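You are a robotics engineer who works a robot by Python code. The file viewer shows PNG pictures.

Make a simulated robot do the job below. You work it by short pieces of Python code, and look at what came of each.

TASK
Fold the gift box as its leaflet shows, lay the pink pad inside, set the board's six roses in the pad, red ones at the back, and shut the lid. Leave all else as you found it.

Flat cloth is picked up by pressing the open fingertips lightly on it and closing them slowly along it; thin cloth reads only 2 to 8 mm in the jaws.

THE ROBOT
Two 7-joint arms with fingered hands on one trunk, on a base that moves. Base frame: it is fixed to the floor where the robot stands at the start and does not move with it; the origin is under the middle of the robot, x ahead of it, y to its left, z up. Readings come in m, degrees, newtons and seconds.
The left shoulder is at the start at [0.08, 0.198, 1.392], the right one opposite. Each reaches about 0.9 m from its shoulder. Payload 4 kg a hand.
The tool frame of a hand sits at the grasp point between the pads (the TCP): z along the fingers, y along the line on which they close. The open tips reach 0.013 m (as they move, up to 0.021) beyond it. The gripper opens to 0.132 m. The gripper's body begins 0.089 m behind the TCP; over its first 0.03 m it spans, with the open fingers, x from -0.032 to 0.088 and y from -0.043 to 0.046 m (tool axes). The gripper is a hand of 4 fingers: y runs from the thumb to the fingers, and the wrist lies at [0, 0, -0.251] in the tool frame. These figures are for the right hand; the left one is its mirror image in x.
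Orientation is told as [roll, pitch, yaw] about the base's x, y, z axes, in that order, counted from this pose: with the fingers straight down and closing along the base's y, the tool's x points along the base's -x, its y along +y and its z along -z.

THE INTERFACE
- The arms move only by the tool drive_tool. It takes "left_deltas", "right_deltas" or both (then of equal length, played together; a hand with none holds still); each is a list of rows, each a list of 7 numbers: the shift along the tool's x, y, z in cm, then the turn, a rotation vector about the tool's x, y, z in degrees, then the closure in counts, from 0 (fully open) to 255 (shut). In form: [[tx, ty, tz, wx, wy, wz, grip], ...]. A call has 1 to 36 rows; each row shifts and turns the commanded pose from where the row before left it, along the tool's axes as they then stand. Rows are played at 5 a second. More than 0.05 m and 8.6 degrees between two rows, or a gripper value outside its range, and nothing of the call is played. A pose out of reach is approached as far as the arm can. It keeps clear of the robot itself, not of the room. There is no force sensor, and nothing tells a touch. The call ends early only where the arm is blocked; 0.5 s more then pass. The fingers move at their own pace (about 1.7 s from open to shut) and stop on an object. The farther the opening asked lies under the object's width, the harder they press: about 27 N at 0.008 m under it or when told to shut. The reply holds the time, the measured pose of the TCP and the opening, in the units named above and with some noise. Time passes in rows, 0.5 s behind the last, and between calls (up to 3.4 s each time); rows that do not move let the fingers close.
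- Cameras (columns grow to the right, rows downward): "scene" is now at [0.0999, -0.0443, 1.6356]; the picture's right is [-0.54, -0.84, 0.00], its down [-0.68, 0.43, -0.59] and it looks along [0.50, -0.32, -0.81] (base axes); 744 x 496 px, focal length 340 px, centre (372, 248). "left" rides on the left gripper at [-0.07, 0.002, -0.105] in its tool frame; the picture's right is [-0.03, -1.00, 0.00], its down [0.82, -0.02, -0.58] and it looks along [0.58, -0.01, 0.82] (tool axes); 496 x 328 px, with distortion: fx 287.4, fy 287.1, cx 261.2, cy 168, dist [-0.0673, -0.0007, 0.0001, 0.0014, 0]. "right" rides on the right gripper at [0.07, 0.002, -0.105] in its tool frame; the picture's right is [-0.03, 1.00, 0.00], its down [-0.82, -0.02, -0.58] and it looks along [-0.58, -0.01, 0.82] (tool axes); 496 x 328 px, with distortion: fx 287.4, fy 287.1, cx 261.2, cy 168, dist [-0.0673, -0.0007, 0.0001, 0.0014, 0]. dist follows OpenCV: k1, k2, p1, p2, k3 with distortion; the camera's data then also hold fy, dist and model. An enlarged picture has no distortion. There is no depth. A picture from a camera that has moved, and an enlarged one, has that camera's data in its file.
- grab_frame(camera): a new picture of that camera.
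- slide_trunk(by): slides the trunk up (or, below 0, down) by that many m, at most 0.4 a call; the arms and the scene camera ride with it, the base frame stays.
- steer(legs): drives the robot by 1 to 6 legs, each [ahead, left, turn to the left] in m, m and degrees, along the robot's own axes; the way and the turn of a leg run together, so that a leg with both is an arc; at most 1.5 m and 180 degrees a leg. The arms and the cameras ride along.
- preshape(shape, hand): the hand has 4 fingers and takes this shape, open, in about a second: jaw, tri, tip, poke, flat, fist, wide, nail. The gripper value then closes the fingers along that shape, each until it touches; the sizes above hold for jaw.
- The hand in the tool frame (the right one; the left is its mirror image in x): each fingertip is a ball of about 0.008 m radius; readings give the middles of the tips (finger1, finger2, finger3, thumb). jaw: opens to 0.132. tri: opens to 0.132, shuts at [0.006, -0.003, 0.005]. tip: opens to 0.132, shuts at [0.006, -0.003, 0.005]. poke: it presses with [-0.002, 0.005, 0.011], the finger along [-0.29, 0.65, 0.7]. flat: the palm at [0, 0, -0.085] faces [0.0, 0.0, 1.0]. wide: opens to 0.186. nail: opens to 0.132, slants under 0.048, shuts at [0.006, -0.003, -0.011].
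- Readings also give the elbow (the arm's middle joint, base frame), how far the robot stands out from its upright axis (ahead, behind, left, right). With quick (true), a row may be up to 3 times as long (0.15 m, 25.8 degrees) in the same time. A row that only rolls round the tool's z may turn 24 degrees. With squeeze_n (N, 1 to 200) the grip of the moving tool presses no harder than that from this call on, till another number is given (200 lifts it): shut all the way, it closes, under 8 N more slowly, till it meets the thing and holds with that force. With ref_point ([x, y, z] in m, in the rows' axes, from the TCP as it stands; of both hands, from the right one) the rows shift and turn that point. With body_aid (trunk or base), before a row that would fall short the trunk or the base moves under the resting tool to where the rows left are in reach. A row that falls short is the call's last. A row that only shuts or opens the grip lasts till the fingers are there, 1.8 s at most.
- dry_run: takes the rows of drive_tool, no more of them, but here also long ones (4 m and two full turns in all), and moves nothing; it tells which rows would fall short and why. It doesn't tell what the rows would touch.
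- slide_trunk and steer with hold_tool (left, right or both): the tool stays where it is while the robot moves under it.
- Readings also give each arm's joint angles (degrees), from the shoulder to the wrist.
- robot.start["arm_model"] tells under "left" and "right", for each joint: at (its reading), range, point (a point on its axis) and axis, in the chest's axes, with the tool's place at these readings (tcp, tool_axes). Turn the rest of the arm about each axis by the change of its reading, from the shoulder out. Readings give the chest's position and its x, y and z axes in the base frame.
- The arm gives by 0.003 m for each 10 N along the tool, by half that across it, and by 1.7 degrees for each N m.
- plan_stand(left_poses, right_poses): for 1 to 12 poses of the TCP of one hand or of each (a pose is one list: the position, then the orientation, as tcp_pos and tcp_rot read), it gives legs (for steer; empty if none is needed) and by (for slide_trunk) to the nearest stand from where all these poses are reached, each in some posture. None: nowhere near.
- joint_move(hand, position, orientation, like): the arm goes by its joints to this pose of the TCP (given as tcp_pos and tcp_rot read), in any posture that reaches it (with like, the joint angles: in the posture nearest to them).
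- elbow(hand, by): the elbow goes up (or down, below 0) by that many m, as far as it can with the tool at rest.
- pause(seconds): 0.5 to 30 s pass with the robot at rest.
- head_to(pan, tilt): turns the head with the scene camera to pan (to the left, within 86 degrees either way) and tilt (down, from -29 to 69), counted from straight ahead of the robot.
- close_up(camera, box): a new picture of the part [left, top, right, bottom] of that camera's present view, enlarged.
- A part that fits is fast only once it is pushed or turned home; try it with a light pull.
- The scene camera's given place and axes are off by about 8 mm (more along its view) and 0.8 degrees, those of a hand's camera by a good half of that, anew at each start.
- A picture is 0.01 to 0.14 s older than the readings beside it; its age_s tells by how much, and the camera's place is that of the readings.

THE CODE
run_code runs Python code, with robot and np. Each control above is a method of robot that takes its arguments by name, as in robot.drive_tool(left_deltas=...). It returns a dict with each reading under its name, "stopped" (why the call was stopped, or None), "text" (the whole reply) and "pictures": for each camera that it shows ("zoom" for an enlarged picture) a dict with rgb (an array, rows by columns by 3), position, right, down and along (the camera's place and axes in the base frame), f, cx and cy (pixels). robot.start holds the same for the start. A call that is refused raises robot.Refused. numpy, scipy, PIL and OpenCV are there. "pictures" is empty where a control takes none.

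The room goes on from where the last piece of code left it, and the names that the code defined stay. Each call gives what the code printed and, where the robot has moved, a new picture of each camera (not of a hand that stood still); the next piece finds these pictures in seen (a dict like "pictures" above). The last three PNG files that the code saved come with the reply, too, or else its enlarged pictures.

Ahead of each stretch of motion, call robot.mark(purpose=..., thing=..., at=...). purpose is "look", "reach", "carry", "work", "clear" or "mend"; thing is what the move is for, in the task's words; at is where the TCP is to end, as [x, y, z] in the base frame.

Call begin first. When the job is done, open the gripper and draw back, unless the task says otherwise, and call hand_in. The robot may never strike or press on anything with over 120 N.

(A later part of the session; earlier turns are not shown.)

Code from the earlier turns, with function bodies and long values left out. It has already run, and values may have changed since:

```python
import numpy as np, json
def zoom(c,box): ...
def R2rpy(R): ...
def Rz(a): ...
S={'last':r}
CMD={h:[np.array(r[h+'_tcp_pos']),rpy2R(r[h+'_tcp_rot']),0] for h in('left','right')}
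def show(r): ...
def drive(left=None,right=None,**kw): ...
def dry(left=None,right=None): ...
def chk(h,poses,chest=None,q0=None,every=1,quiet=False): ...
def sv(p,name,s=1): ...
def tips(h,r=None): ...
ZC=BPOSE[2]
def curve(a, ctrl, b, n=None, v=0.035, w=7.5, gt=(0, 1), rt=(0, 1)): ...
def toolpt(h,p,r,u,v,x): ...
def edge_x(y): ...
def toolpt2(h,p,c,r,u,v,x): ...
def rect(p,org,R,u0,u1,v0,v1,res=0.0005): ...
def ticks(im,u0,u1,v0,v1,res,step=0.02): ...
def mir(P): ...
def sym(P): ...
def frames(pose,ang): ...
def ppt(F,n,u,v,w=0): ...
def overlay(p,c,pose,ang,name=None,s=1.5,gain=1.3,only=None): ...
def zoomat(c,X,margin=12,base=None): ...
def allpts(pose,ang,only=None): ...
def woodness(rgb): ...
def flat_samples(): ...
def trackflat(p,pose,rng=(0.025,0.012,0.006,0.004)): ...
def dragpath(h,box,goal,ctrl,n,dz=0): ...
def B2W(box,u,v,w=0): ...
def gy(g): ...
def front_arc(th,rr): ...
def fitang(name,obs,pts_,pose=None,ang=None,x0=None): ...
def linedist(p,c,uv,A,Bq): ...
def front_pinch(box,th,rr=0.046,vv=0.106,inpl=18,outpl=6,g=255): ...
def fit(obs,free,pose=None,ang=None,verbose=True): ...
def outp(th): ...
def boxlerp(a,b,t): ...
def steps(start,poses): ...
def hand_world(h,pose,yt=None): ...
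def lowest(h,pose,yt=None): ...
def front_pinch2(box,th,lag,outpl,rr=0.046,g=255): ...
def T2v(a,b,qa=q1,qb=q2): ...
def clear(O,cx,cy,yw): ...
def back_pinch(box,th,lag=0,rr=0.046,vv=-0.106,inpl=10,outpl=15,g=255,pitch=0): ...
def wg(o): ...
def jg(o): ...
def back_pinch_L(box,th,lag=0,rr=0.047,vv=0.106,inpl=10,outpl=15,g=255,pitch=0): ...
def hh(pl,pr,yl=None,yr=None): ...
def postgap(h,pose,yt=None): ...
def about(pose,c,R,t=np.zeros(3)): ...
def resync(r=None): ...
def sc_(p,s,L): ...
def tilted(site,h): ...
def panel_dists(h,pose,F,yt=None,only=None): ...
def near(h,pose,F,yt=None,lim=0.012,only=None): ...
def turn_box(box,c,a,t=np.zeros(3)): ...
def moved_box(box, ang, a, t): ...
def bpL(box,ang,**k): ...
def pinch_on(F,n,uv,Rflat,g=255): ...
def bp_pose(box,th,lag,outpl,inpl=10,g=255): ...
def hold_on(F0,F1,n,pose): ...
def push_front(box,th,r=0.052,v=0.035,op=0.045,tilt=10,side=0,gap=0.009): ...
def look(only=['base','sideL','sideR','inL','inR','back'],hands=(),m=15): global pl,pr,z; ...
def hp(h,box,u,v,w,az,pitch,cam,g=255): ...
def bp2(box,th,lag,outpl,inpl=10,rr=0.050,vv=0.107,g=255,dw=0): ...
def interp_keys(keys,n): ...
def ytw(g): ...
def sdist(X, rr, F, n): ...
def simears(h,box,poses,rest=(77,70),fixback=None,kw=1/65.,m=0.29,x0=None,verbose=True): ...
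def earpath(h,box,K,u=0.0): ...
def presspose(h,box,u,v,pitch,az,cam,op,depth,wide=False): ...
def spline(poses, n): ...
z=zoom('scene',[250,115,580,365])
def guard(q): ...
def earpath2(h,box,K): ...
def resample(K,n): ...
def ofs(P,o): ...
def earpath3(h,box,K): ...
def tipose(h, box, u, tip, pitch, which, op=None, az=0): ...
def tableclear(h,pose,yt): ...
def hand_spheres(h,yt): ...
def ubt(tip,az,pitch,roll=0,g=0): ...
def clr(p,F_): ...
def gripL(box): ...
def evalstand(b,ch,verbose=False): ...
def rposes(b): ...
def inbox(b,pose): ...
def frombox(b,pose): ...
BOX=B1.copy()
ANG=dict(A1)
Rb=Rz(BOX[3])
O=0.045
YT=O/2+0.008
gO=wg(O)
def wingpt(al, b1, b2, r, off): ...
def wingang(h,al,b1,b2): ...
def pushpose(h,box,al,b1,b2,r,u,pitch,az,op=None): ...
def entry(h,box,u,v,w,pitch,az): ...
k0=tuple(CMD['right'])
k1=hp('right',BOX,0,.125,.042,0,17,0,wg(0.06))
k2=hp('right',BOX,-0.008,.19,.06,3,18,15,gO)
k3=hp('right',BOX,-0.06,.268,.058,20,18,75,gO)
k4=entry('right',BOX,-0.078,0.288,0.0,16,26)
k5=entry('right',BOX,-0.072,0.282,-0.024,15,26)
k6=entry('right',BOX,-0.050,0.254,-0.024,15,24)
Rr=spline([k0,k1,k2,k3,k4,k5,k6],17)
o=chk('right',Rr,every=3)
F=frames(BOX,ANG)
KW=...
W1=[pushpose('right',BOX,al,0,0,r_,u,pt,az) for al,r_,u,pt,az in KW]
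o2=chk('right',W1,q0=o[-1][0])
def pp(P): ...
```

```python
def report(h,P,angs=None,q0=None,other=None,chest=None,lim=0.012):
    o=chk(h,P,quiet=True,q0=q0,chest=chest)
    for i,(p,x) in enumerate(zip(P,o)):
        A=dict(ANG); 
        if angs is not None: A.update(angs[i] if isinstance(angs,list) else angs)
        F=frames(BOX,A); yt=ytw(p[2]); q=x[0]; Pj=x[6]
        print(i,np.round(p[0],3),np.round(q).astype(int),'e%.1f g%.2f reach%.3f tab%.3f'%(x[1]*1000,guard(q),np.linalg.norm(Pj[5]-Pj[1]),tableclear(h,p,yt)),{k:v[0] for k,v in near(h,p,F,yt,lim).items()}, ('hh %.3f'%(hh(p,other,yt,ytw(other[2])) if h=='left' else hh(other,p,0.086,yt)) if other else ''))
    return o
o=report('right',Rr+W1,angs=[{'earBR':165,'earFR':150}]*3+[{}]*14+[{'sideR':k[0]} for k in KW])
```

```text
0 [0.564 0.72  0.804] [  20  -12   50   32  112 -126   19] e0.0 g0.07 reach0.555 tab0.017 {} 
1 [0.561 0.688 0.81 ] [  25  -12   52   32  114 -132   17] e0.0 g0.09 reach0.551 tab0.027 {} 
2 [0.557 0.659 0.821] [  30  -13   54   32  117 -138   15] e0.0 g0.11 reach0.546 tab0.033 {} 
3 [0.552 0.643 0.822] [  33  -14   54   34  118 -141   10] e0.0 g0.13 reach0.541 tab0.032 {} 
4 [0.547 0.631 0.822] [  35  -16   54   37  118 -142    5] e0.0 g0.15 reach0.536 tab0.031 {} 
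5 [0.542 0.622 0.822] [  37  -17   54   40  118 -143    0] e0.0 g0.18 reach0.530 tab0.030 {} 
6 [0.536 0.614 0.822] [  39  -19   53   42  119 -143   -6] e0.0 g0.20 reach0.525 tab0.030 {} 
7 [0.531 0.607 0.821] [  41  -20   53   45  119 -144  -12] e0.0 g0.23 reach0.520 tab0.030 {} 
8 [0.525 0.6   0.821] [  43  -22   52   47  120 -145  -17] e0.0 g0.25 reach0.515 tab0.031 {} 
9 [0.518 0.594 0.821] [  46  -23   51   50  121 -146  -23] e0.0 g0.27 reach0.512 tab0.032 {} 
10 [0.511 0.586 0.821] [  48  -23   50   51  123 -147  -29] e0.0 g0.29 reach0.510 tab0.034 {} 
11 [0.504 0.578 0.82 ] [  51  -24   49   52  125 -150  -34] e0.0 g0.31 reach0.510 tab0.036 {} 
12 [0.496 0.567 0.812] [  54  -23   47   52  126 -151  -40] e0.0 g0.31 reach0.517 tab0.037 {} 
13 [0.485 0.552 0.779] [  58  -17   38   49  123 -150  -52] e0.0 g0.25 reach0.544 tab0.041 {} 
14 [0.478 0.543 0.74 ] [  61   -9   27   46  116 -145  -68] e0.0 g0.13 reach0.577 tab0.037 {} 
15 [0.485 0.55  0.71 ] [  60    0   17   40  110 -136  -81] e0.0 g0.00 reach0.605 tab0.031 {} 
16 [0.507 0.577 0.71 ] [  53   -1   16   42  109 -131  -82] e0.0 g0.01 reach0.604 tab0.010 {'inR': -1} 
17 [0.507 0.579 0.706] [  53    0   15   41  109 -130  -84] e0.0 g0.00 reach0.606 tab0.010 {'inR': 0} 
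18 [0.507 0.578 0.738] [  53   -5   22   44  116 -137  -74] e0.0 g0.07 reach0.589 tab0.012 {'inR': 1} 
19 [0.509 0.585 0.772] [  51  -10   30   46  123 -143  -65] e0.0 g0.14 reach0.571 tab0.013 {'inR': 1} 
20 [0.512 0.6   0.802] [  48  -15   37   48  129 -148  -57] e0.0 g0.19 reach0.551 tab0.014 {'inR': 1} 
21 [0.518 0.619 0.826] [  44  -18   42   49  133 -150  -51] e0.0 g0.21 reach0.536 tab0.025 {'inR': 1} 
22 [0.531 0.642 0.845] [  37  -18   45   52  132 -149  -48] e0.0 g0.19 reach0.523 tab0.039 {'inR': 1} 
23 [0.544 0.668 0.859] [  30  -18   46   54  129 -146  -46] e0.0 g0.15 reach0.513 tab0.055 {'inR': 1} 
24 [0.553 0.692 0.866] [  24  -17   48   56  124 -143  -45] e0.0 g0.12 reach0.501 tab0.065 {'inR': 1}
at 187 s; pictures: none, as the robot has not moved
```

```python
g_=wg(O)
k2=hp('right',BOX,-0.008,0.19,0.053,0,17,14,g_)
k3=hp('right',BOX,-0.052,0.268,0.045,12,16,74,g_)
k4=entry('right',BOX,-0.075,0.293,-0.004,16,23)
k5=entry('right',BOX,-0.068,0.285,-0.024,15,26)
k6=ofs([W1[0]],np.array([0,0,-0.003]))[0]
print(k4[0],k5[0],k6[0])
Rr=spline([tuple(CMD['right']),k1,k2,k3,k4,k5,k6],None); steps(CMD['right'],Rr)
o=report('right',Rr,angs=[{'earBR':165,'earFR':150}]*2+[{}]*(len(Rr)-2))
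```

```text
[0.4811 0.5375 0.7299] [0.4878 0.5461 0.7097] [0.5066 0.5787 0.7034]
max step cm 4.3 deg 6.7
0 [0.564 0.718 0.804] [  21  -12   50   31  112 -127   19] e0.0 g0.07 reach0.555 tab0.017 {} 
1 [0.56  0.683 0.809] [  26  -10   50   30  115 -134   17] e0.0 g0.08 reach0.558 tab0.026 {} 
2 [0.556 0.654 0.815] [  30   -9   51   28  118 -141   13] e0.0 g0.07 reach0.560 tab0.028 {} 
3 [0.551 0.64  0.815] [  32   -9   50   30  119 -144    8] e0.0 g0.08 reach0.558 tab0.026 {} 
4 [0.547 0.628 0.815] [  35  -10   50   32  120 -146    3] e0.0 g0.10 reach0.555 tab0.025 {} 
5 [0.542 0.619 0.814] [  36  -11   49   34  121 -147   -2] e0.0 g0.11 reach0.552 tab0.023 {'inR': 12} 
6 [0.538 0.612 0.814] [  38  -12   49   36  122 -148   -8] e0.0 g0.12 reach0.550 tab0.022 {'inR': 9} 
7 [0.533 0.605 0.813] [  40  -12   48   38  123 -149  -14] e0.0 g0.14 reach0.548 tab0.021 {'inR': 7} 
8 [0.528 0.598 0.812] [  42  -13   47   40  124 -151  -20] e0.0 g0.15 reach0.546 tab0.020 {'inR': 4} 
9 [0.522 0.591 0.81 ] [  44  -13   46   41  126 -153  -25] e0.0 g0.16 reach0.546 tab0.021 {'inR': 4} 
10 [0.515 0.582 0.808] [  46  -13   45   42  128 -155  -31] e0.0 g0.16 reach0.547 tab0.022 {'inR': 3} 
11 [0.508 0.571 0.805] [  49  -13   43   43  130 -157  -36] e0.0 g0.17 reach0.549 tab0.024 {'inR': 4} 
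12 [0.493 0.553 0.778] [  54  -10   35   45  126 -155  -48] e0.0 g0.14 reach0.563 tab0.032 {} 
13 [0.482 0.538 0.74 ] [  59   -3   23   44  117 -148  -66] e0.0 g0.05 reach0.589 tab0.033 {} 
14 [0.489 0.547 0.709] [  59    2   14   41  110 -136  -81] e0.0 g-0.03 reach0.608 tab0.027 {} 
15 [0.507 0.579 0.703] [  53    1   12   42  108 -129  -84] e0.0 g-0.02 reach0.609 tab0.010 {'inR': 3}
at 187 s; pictures: none, as the robot has not moved
```

```python
k3=hp('right',BOX,-0.054,0.272,0.051,12,16,74,g_)
K=[tuple(CMD['right']),k1,k2,k3,k4,k5,k6]
F0=frames(BOX,ANG)
fine=spline(K,64); print([int(panel_dists('right',p,F0,ytw(p[2]),['inR'])['inR'][0]*1000) for p in fine])
Rr=spline(K,16); steps(CMD['right'],Rr)
o=chk('right',Rr,quiet=True); print([round(guard(x[0]),2) for x in o]); d=dry(right=Rr)
```

```text
[27, 28, 28, 28, 29, 26, 25, 24, 21, 21, 21, 20, 19, 18, 17, 16, 16, 15, 14, 14, 13, 13, 12, 12, 11, 11, 10, 10, 9, 9, 8, 8, 7, 7, 7, 7, 7, 7, 7, 7, 7, 7, 7, 7, 8, 9, 10, 10, 11, 12, 14, 20, 28, 25, 19, 17, 17, 17, 18, 17, 15, 10, 6, 2]
max step cm 4.4 deg 6.7
[np.float64(0.07), np.float64(0.08), np.float64(0.07), np.float64(0.08), np.float64(0.1), np.float64(0.11), np.float64(0.13), np.float64(0.14), np.float64(0.15), np.float64(0.16), np.float64(0.17), np.float64(0.18), np.float64(0.15), np.float64(0.05), np.float64(-0.03), np.float64(-0.02)]
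every row is in reach
right fingertips at the last pose, as now bent (base frame): [[0.497, 0.599, 0.738], [0.53, 0.584, 0.74], [0.521, 0.566, 0.664], [0.488, 0.581, 0.664]]
at 187 s; pictures: scene
```

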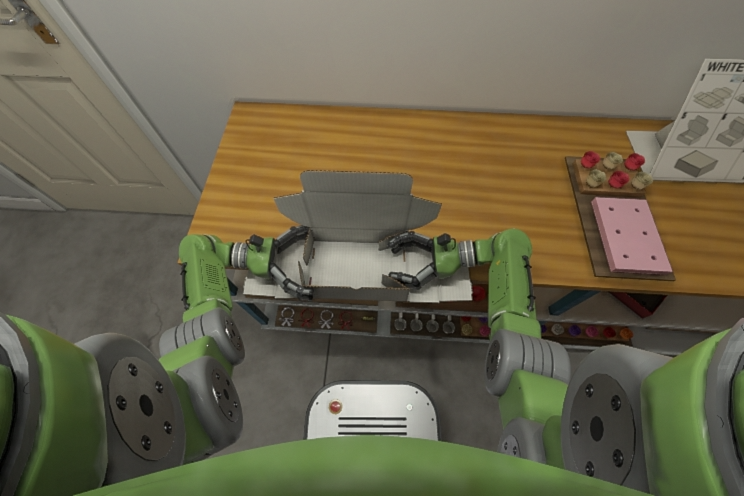

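```python
robot.mark(purpose='reach',thing='right side wall of the gift box',at=[float(x) for x in Rr[-1][0]])
r=drive(right=Rr); look(hands=('left','right'))
```

```text
t 190.8 stopped: None base [0.1339, 0.8006, 0.2] chest z 1.2893
  left [0.5656 0.9442 0.8047] [-0.4, -80.6, -89.8] open 0.155 | err mm [1.7 0.3 2.5] deg 0.7 q [27.9, 7.7, 21.4, 38.8, 128.5, -146.9, 30.7]
  right [0.5081 0.5771 0.7002] [75.1, 0.2, -24.6] open 0.0455 | err mm [ 1.5 -1.6 -3.2] deg 0.3 q [52.7, 2.9, 10.1, 42.9, 108.4, -129.7, -84.2]
at 191 s; pictures: scene, right, a.png, b.png, c.png
```

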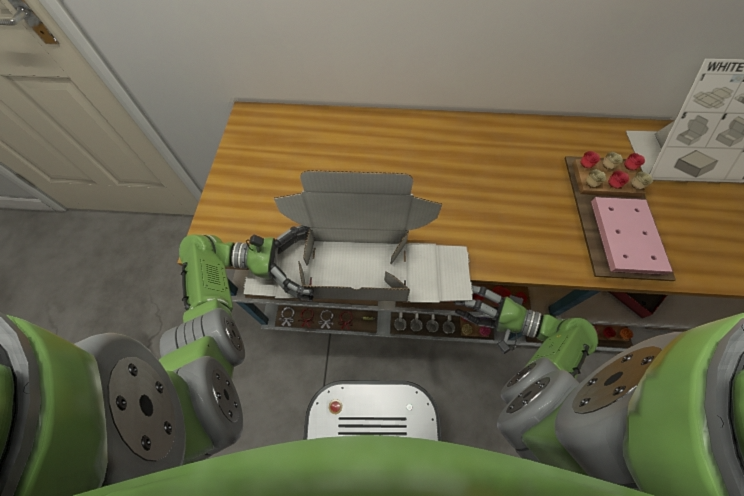

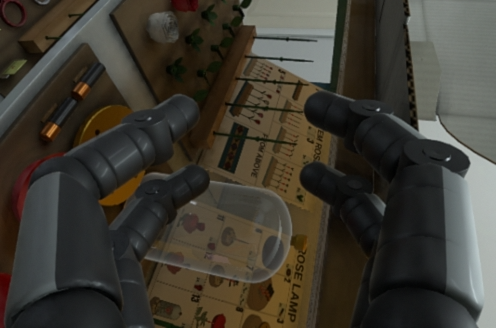

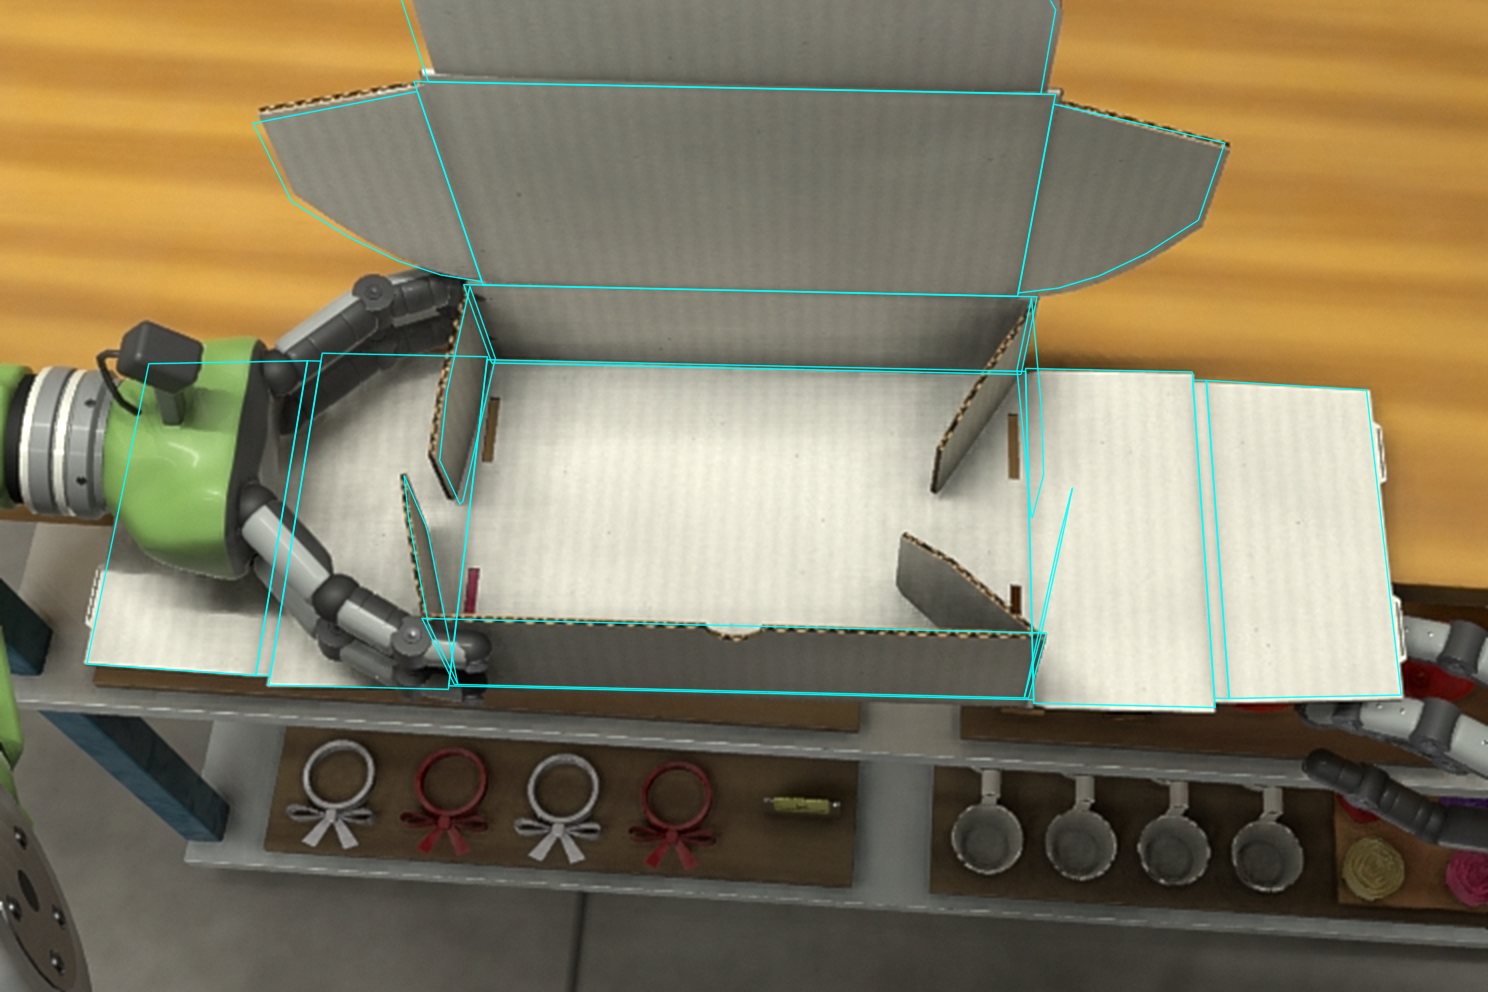

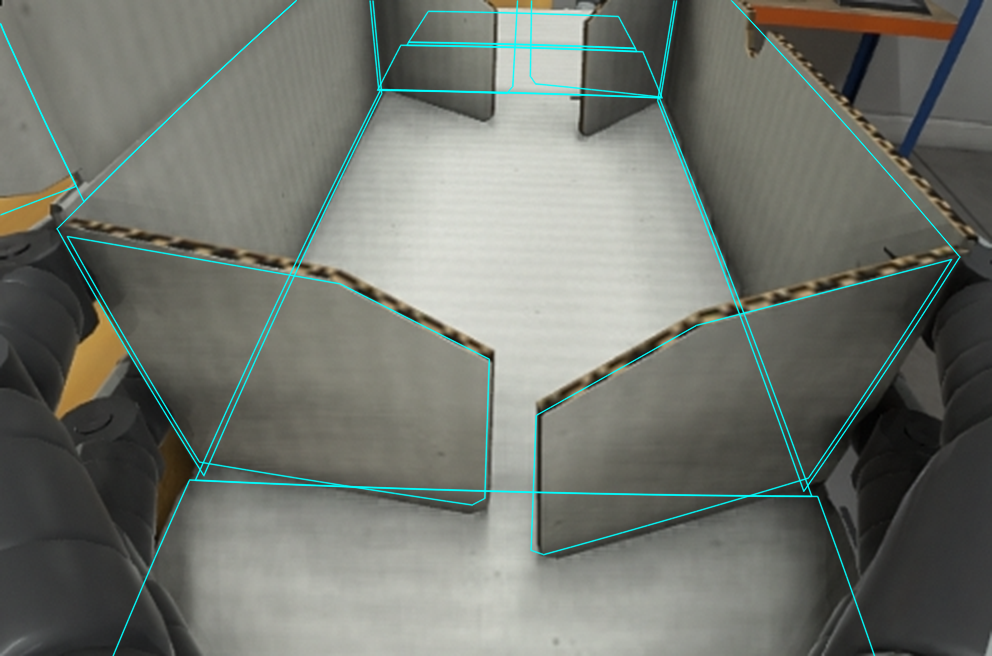

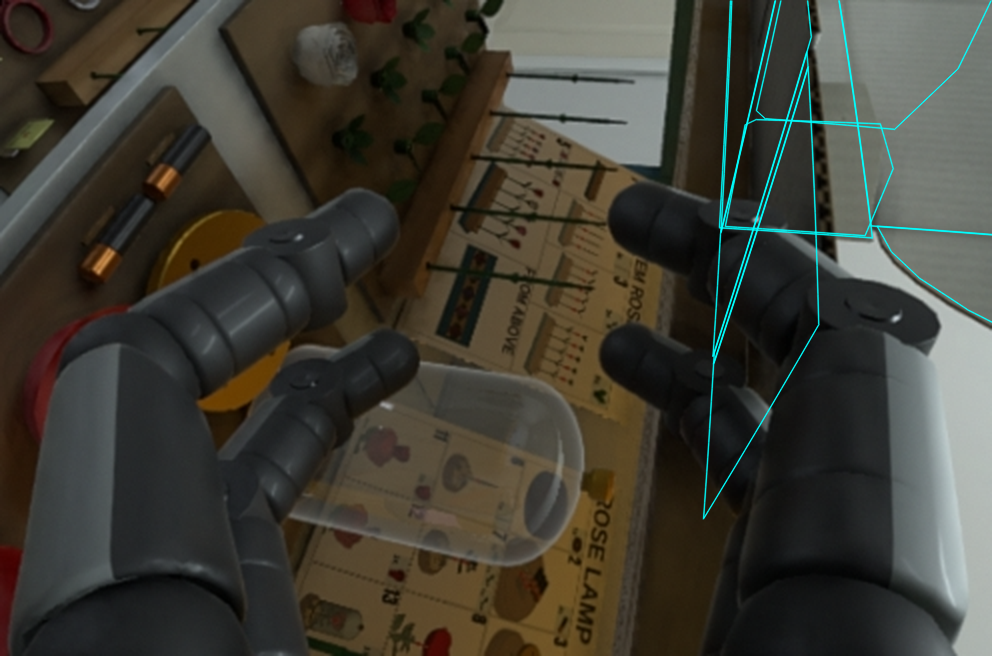

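```python
ANG['earBR']=120; ANG['earFR']=135
X=allpts(BOX,ANG,only=['earBR','earFR'])
zl=zoomat('left',X,8); overlay(zl,'left',BOX,ANG,'b.png',3,gain=1.2,only=['earBR','earFR','base','front','back'])
zs=zoomat('scene',X,8); overlay(zs,'scene',BOX,ANG,'a.png',2,gain=1.2,only=['earBR','earFR','base','front','back'])
sv(zl,'c.png',3); print(zl['rgb'].shape)
```

```text
(324, 496, 3)
at 191 s; pictures: b.png, a.png, c.png
```

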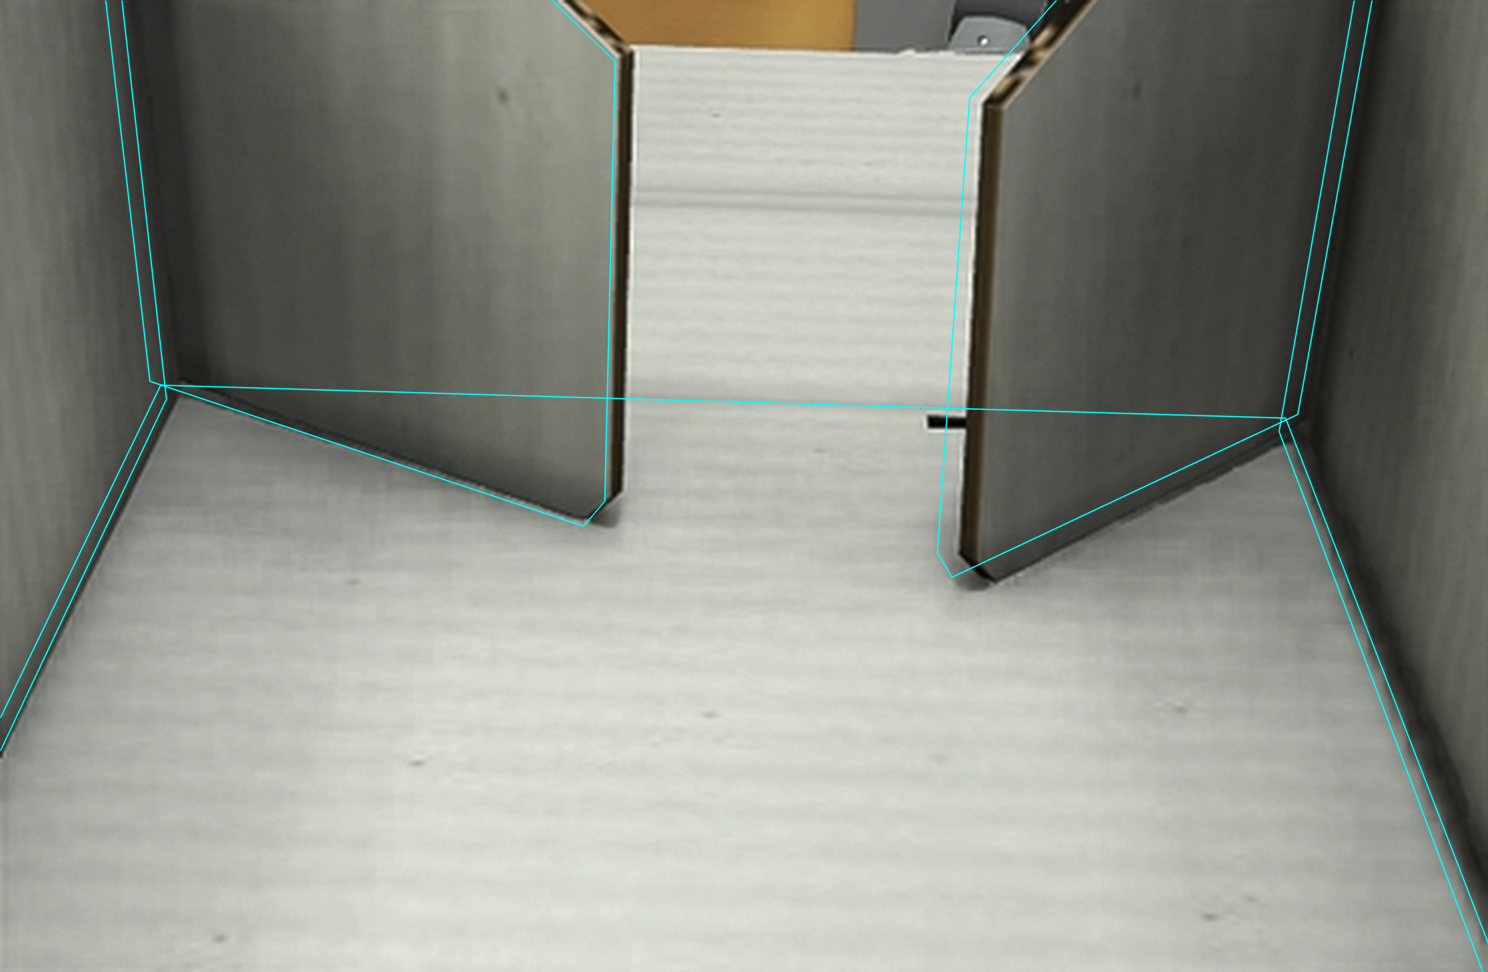

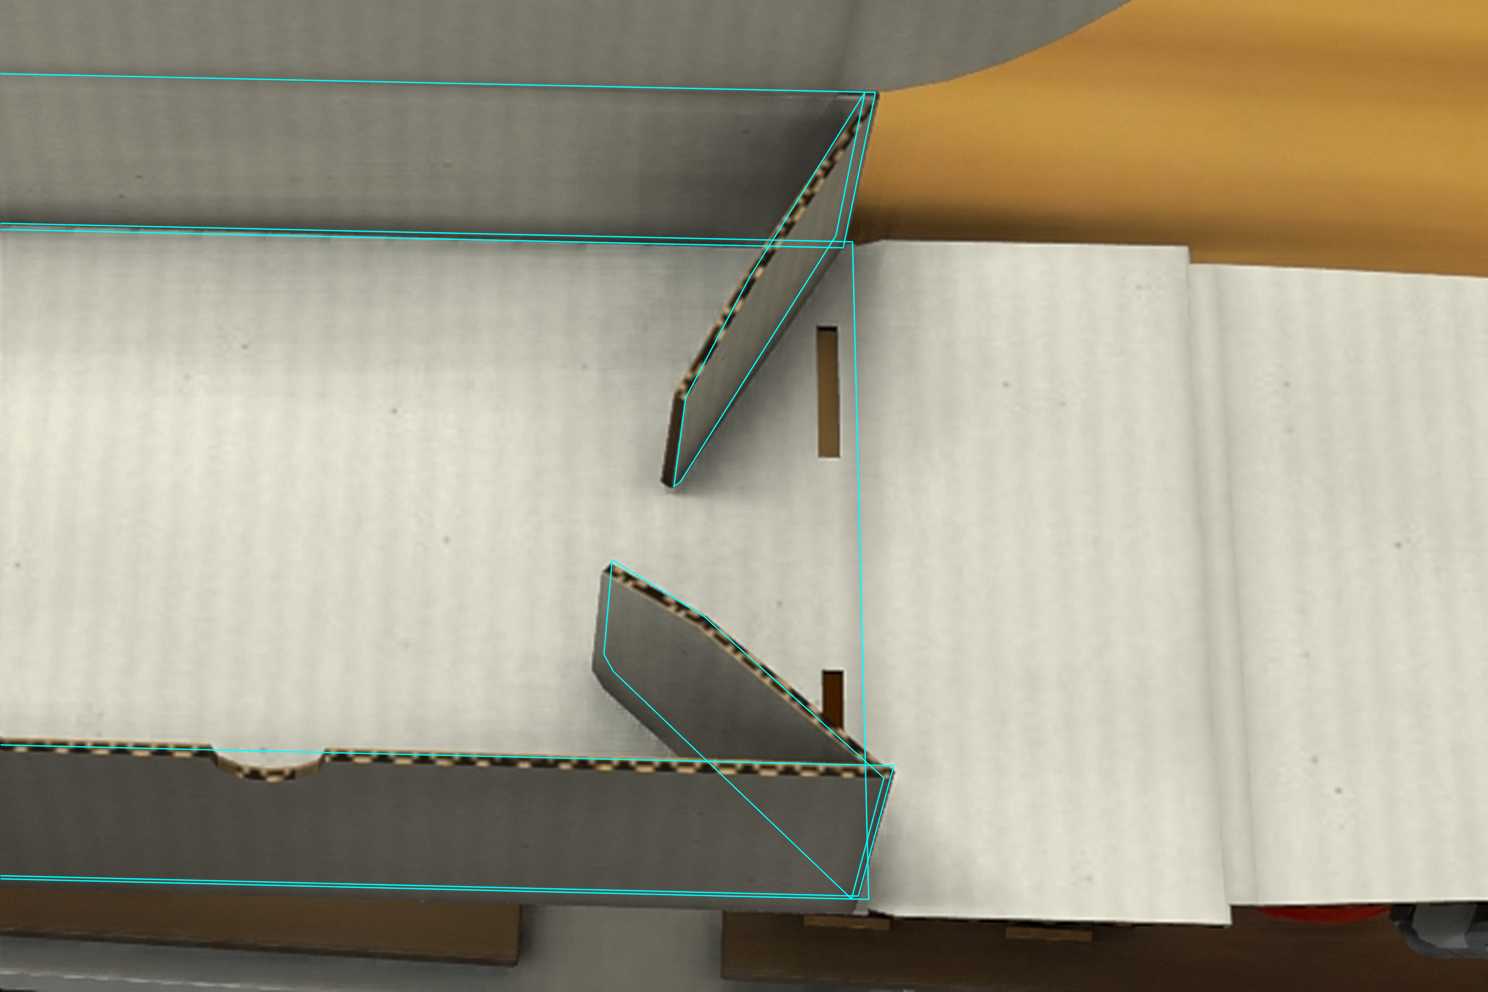

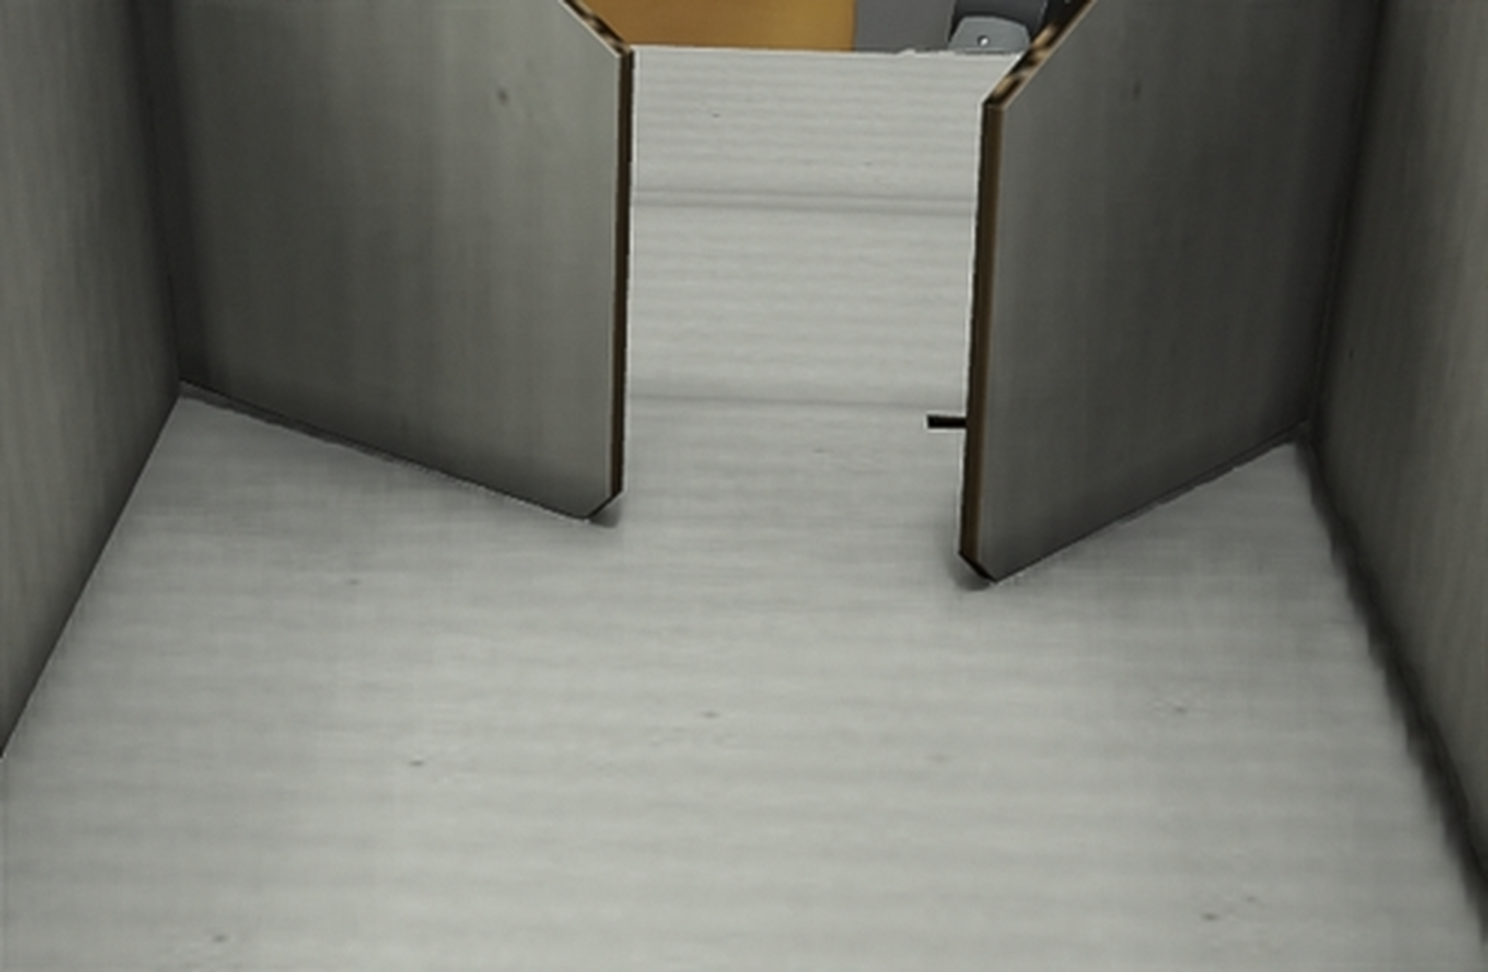

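```python
ANG['earBR']=121; ANG['earFR']=137
KW2=resample(KW,11)
W1=[pushpose('right',BOX,k[0],0,0,*k[1:]) for k in KW2]
steps(CMD['right'],W1[1:])
o=report('right',W1,angs=[{'sideR':k[0]} for k in KW2])
robot.mark(purpose='work',thing='right side wall of the gift box',at=[float(x) for x in W1[-1][0]])
r=drive(right=W1[1:]); ANG['sideR']=88; look(hands=('left','right'),only=['base','sideL','sideR','inR','back'])
```

```text
max step cm 2.6 deg 4.5
0 [0.507 0.579 0.706] [  53    1   12   45  109 -130  -82] e0.0 g-0.02 reach0.606 tab0.010 {'inR': 0} 
1 [0.507 0.577 0.729] [  53   -2   16   47  114 -136  -76] e0.0 g0.03 reach0.594 tab0.010 {'inR': 1} 
2 [0.508 0.58  0.752] [  52   -6   21   49  120 -141  -69] e0.0 g0.08 reach0.582 tab0.014 {'inR': 1} 
3 [0.509 0.586 0.775] [  51   -9   26   51  125 -145  -62] e0.0 g0.12 reach0.569 tab0.013 {'inR': 1} 
4 [0.511 0.597 0.797] [  49  -13   30   53  130 -148  -56] e0.0 g0.16 reach0.554 tab0.012 {'inR': 1} 
5 [0.515 0.609 0.814] [  46  -15   34   54  133 -150  -51] e0.0 g0.18 reach0.543 tab0.019 {'inR': 1} 
6 [0.52  0.623 0.83 ] [  42  -16   37   55  134 -151  -48] e0.0 g0.19 reach0.533 tab0.028 {'inR': 1} 
7 [0.53  0.639 0.843] [  38  -16   39   57  134 -150  -46] e0.0 g0.17 reach0.524 tab0.038 {'inR': 1} 
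8 [0.539 0.657 0.854] [  33  -16   40   58  132 -148  -44] e0.0 g0.15 reach0.516 tab0.049 {'inR': 1} 
9 [0.547 0.675 0.861] [  29  -15   41   60  129 -146  -43] e0.0 g0.13 reach0.509 tab0.059 {'inR': 1} 
10 [0.553 0.692 0.866] [  24  -15   42   62  125 -145  -42] e0.0 g0.11 reach0.501 tab0.065 {'inR': 1} 
t 193.3 stopped: None base [0.1339, 0.8006, 0.2] chest z 1.2893
  left [0.5668 0.9488 0.8063] [-1.1, -82.0, -88.7] open 0.1566 | err mm [2.9 4.9 4.1] deg 1.2 q [28.7, 9.1, 20.7, 36.8, 130.1, -148.3, 30.9]
  right [0.5547 0.6858 0.8671] [70.9, 0.1, -0.6] open 0.045 | err mm [ 1.3 -6.   1.6] deg 0.9 q [25.2, -14.4, 42.2, 60.4, 127.3, -146.4, -41.4]
at 193 s; pictures: scene, right, left, a.png, b.png, c.png
```

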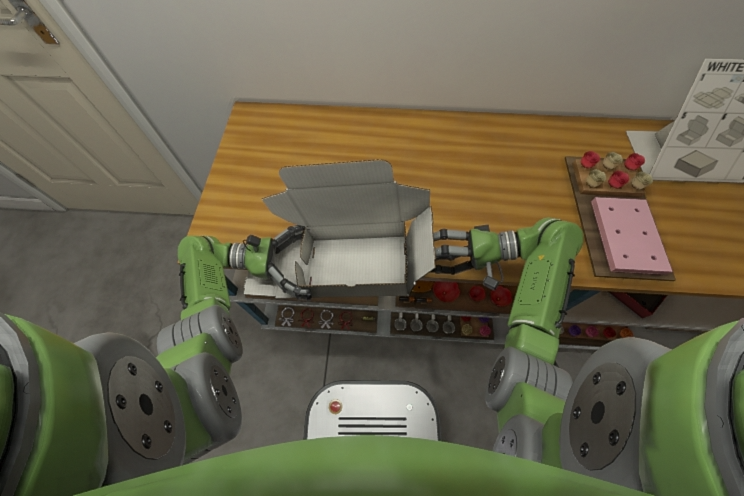

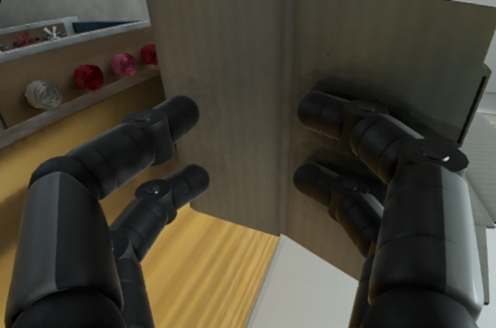

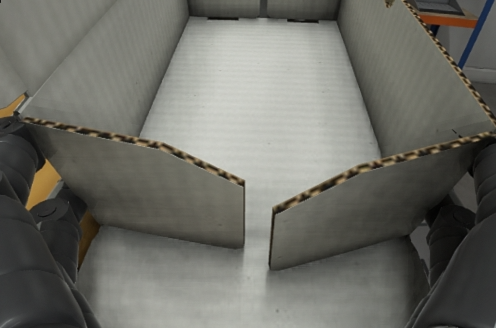

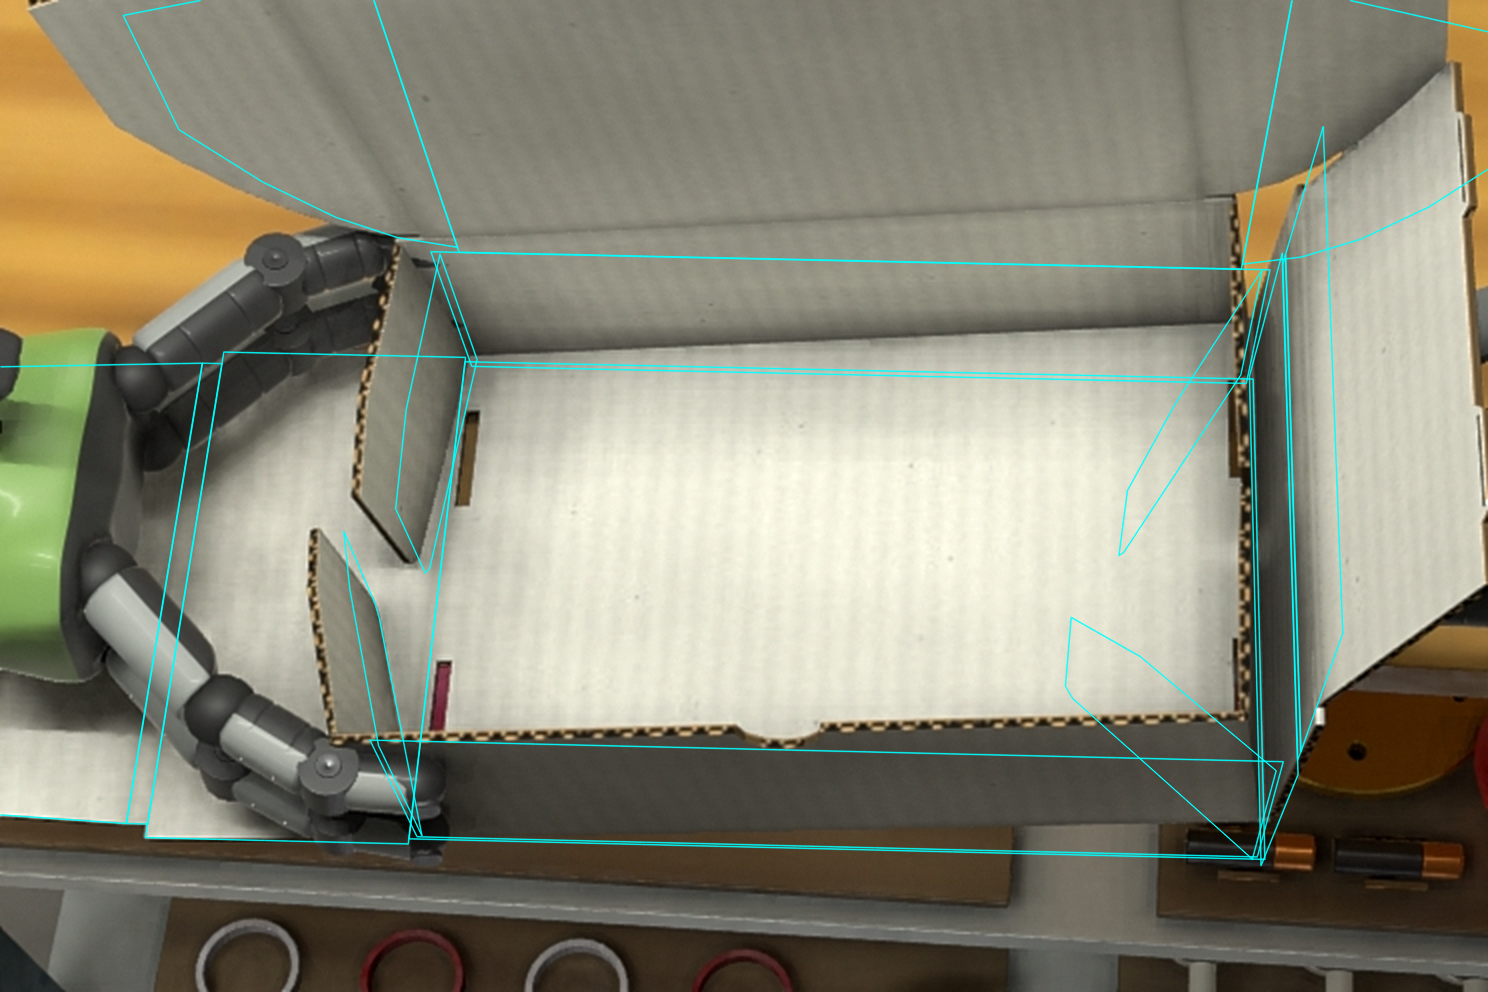

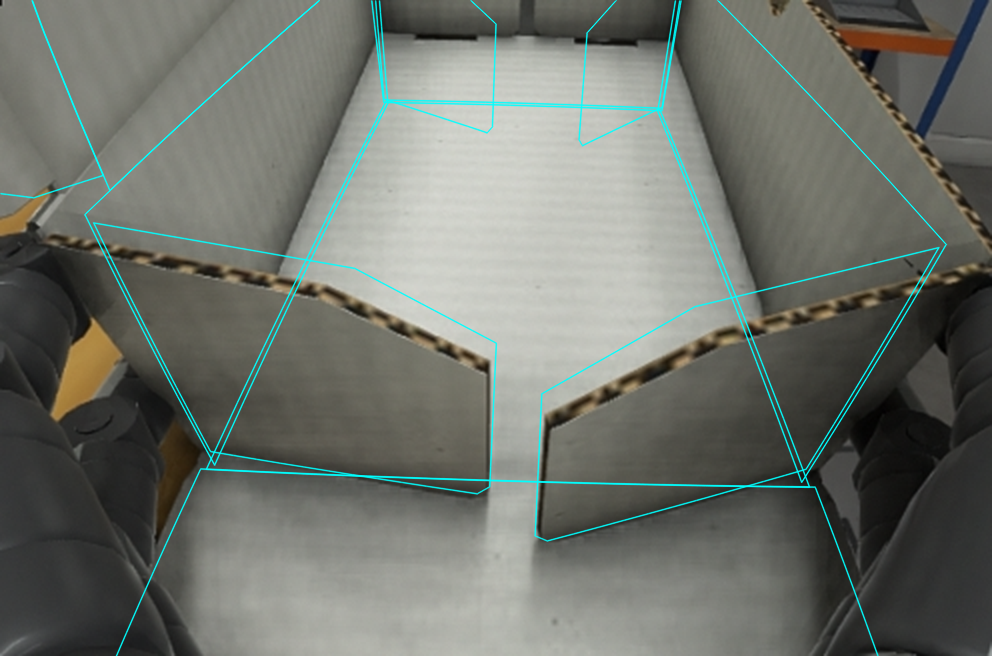

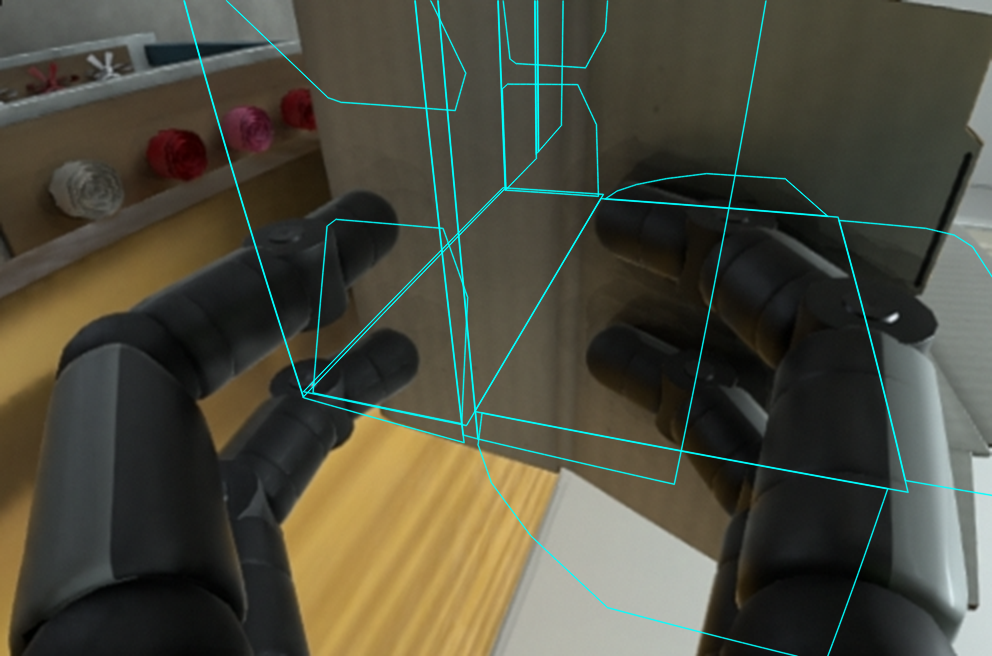

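```python
z1=zoom('scene',[385,170,475,230]); sv(z1,'a.png',2)
z2=zoom('scene',[370,160,520,310]); sv(z2,'b.png',2)
print(z1['rgb'].shape,z2['rgb'].shape); print(tips('right')); print(tips('left')); sv(z,'c.png',2)
```

```text
(496, 744, 3) (496, 744, 3)
[[0.5363 0.6979 0.8919]
 [0.5732 0.6985 0.8919]
 [0.5723 0.6803 0.836 ]
 [0.5362 0.6809 0.8362]]
[[0.6491 0.949  0.8246]
 [0.6491 0.9535 0.788 ]
 [0.484  0.9535 0.7894]
 [0.4848 0.9478 0.8258]]
at 193 s; pictures: a.png, b.png, c.png
```

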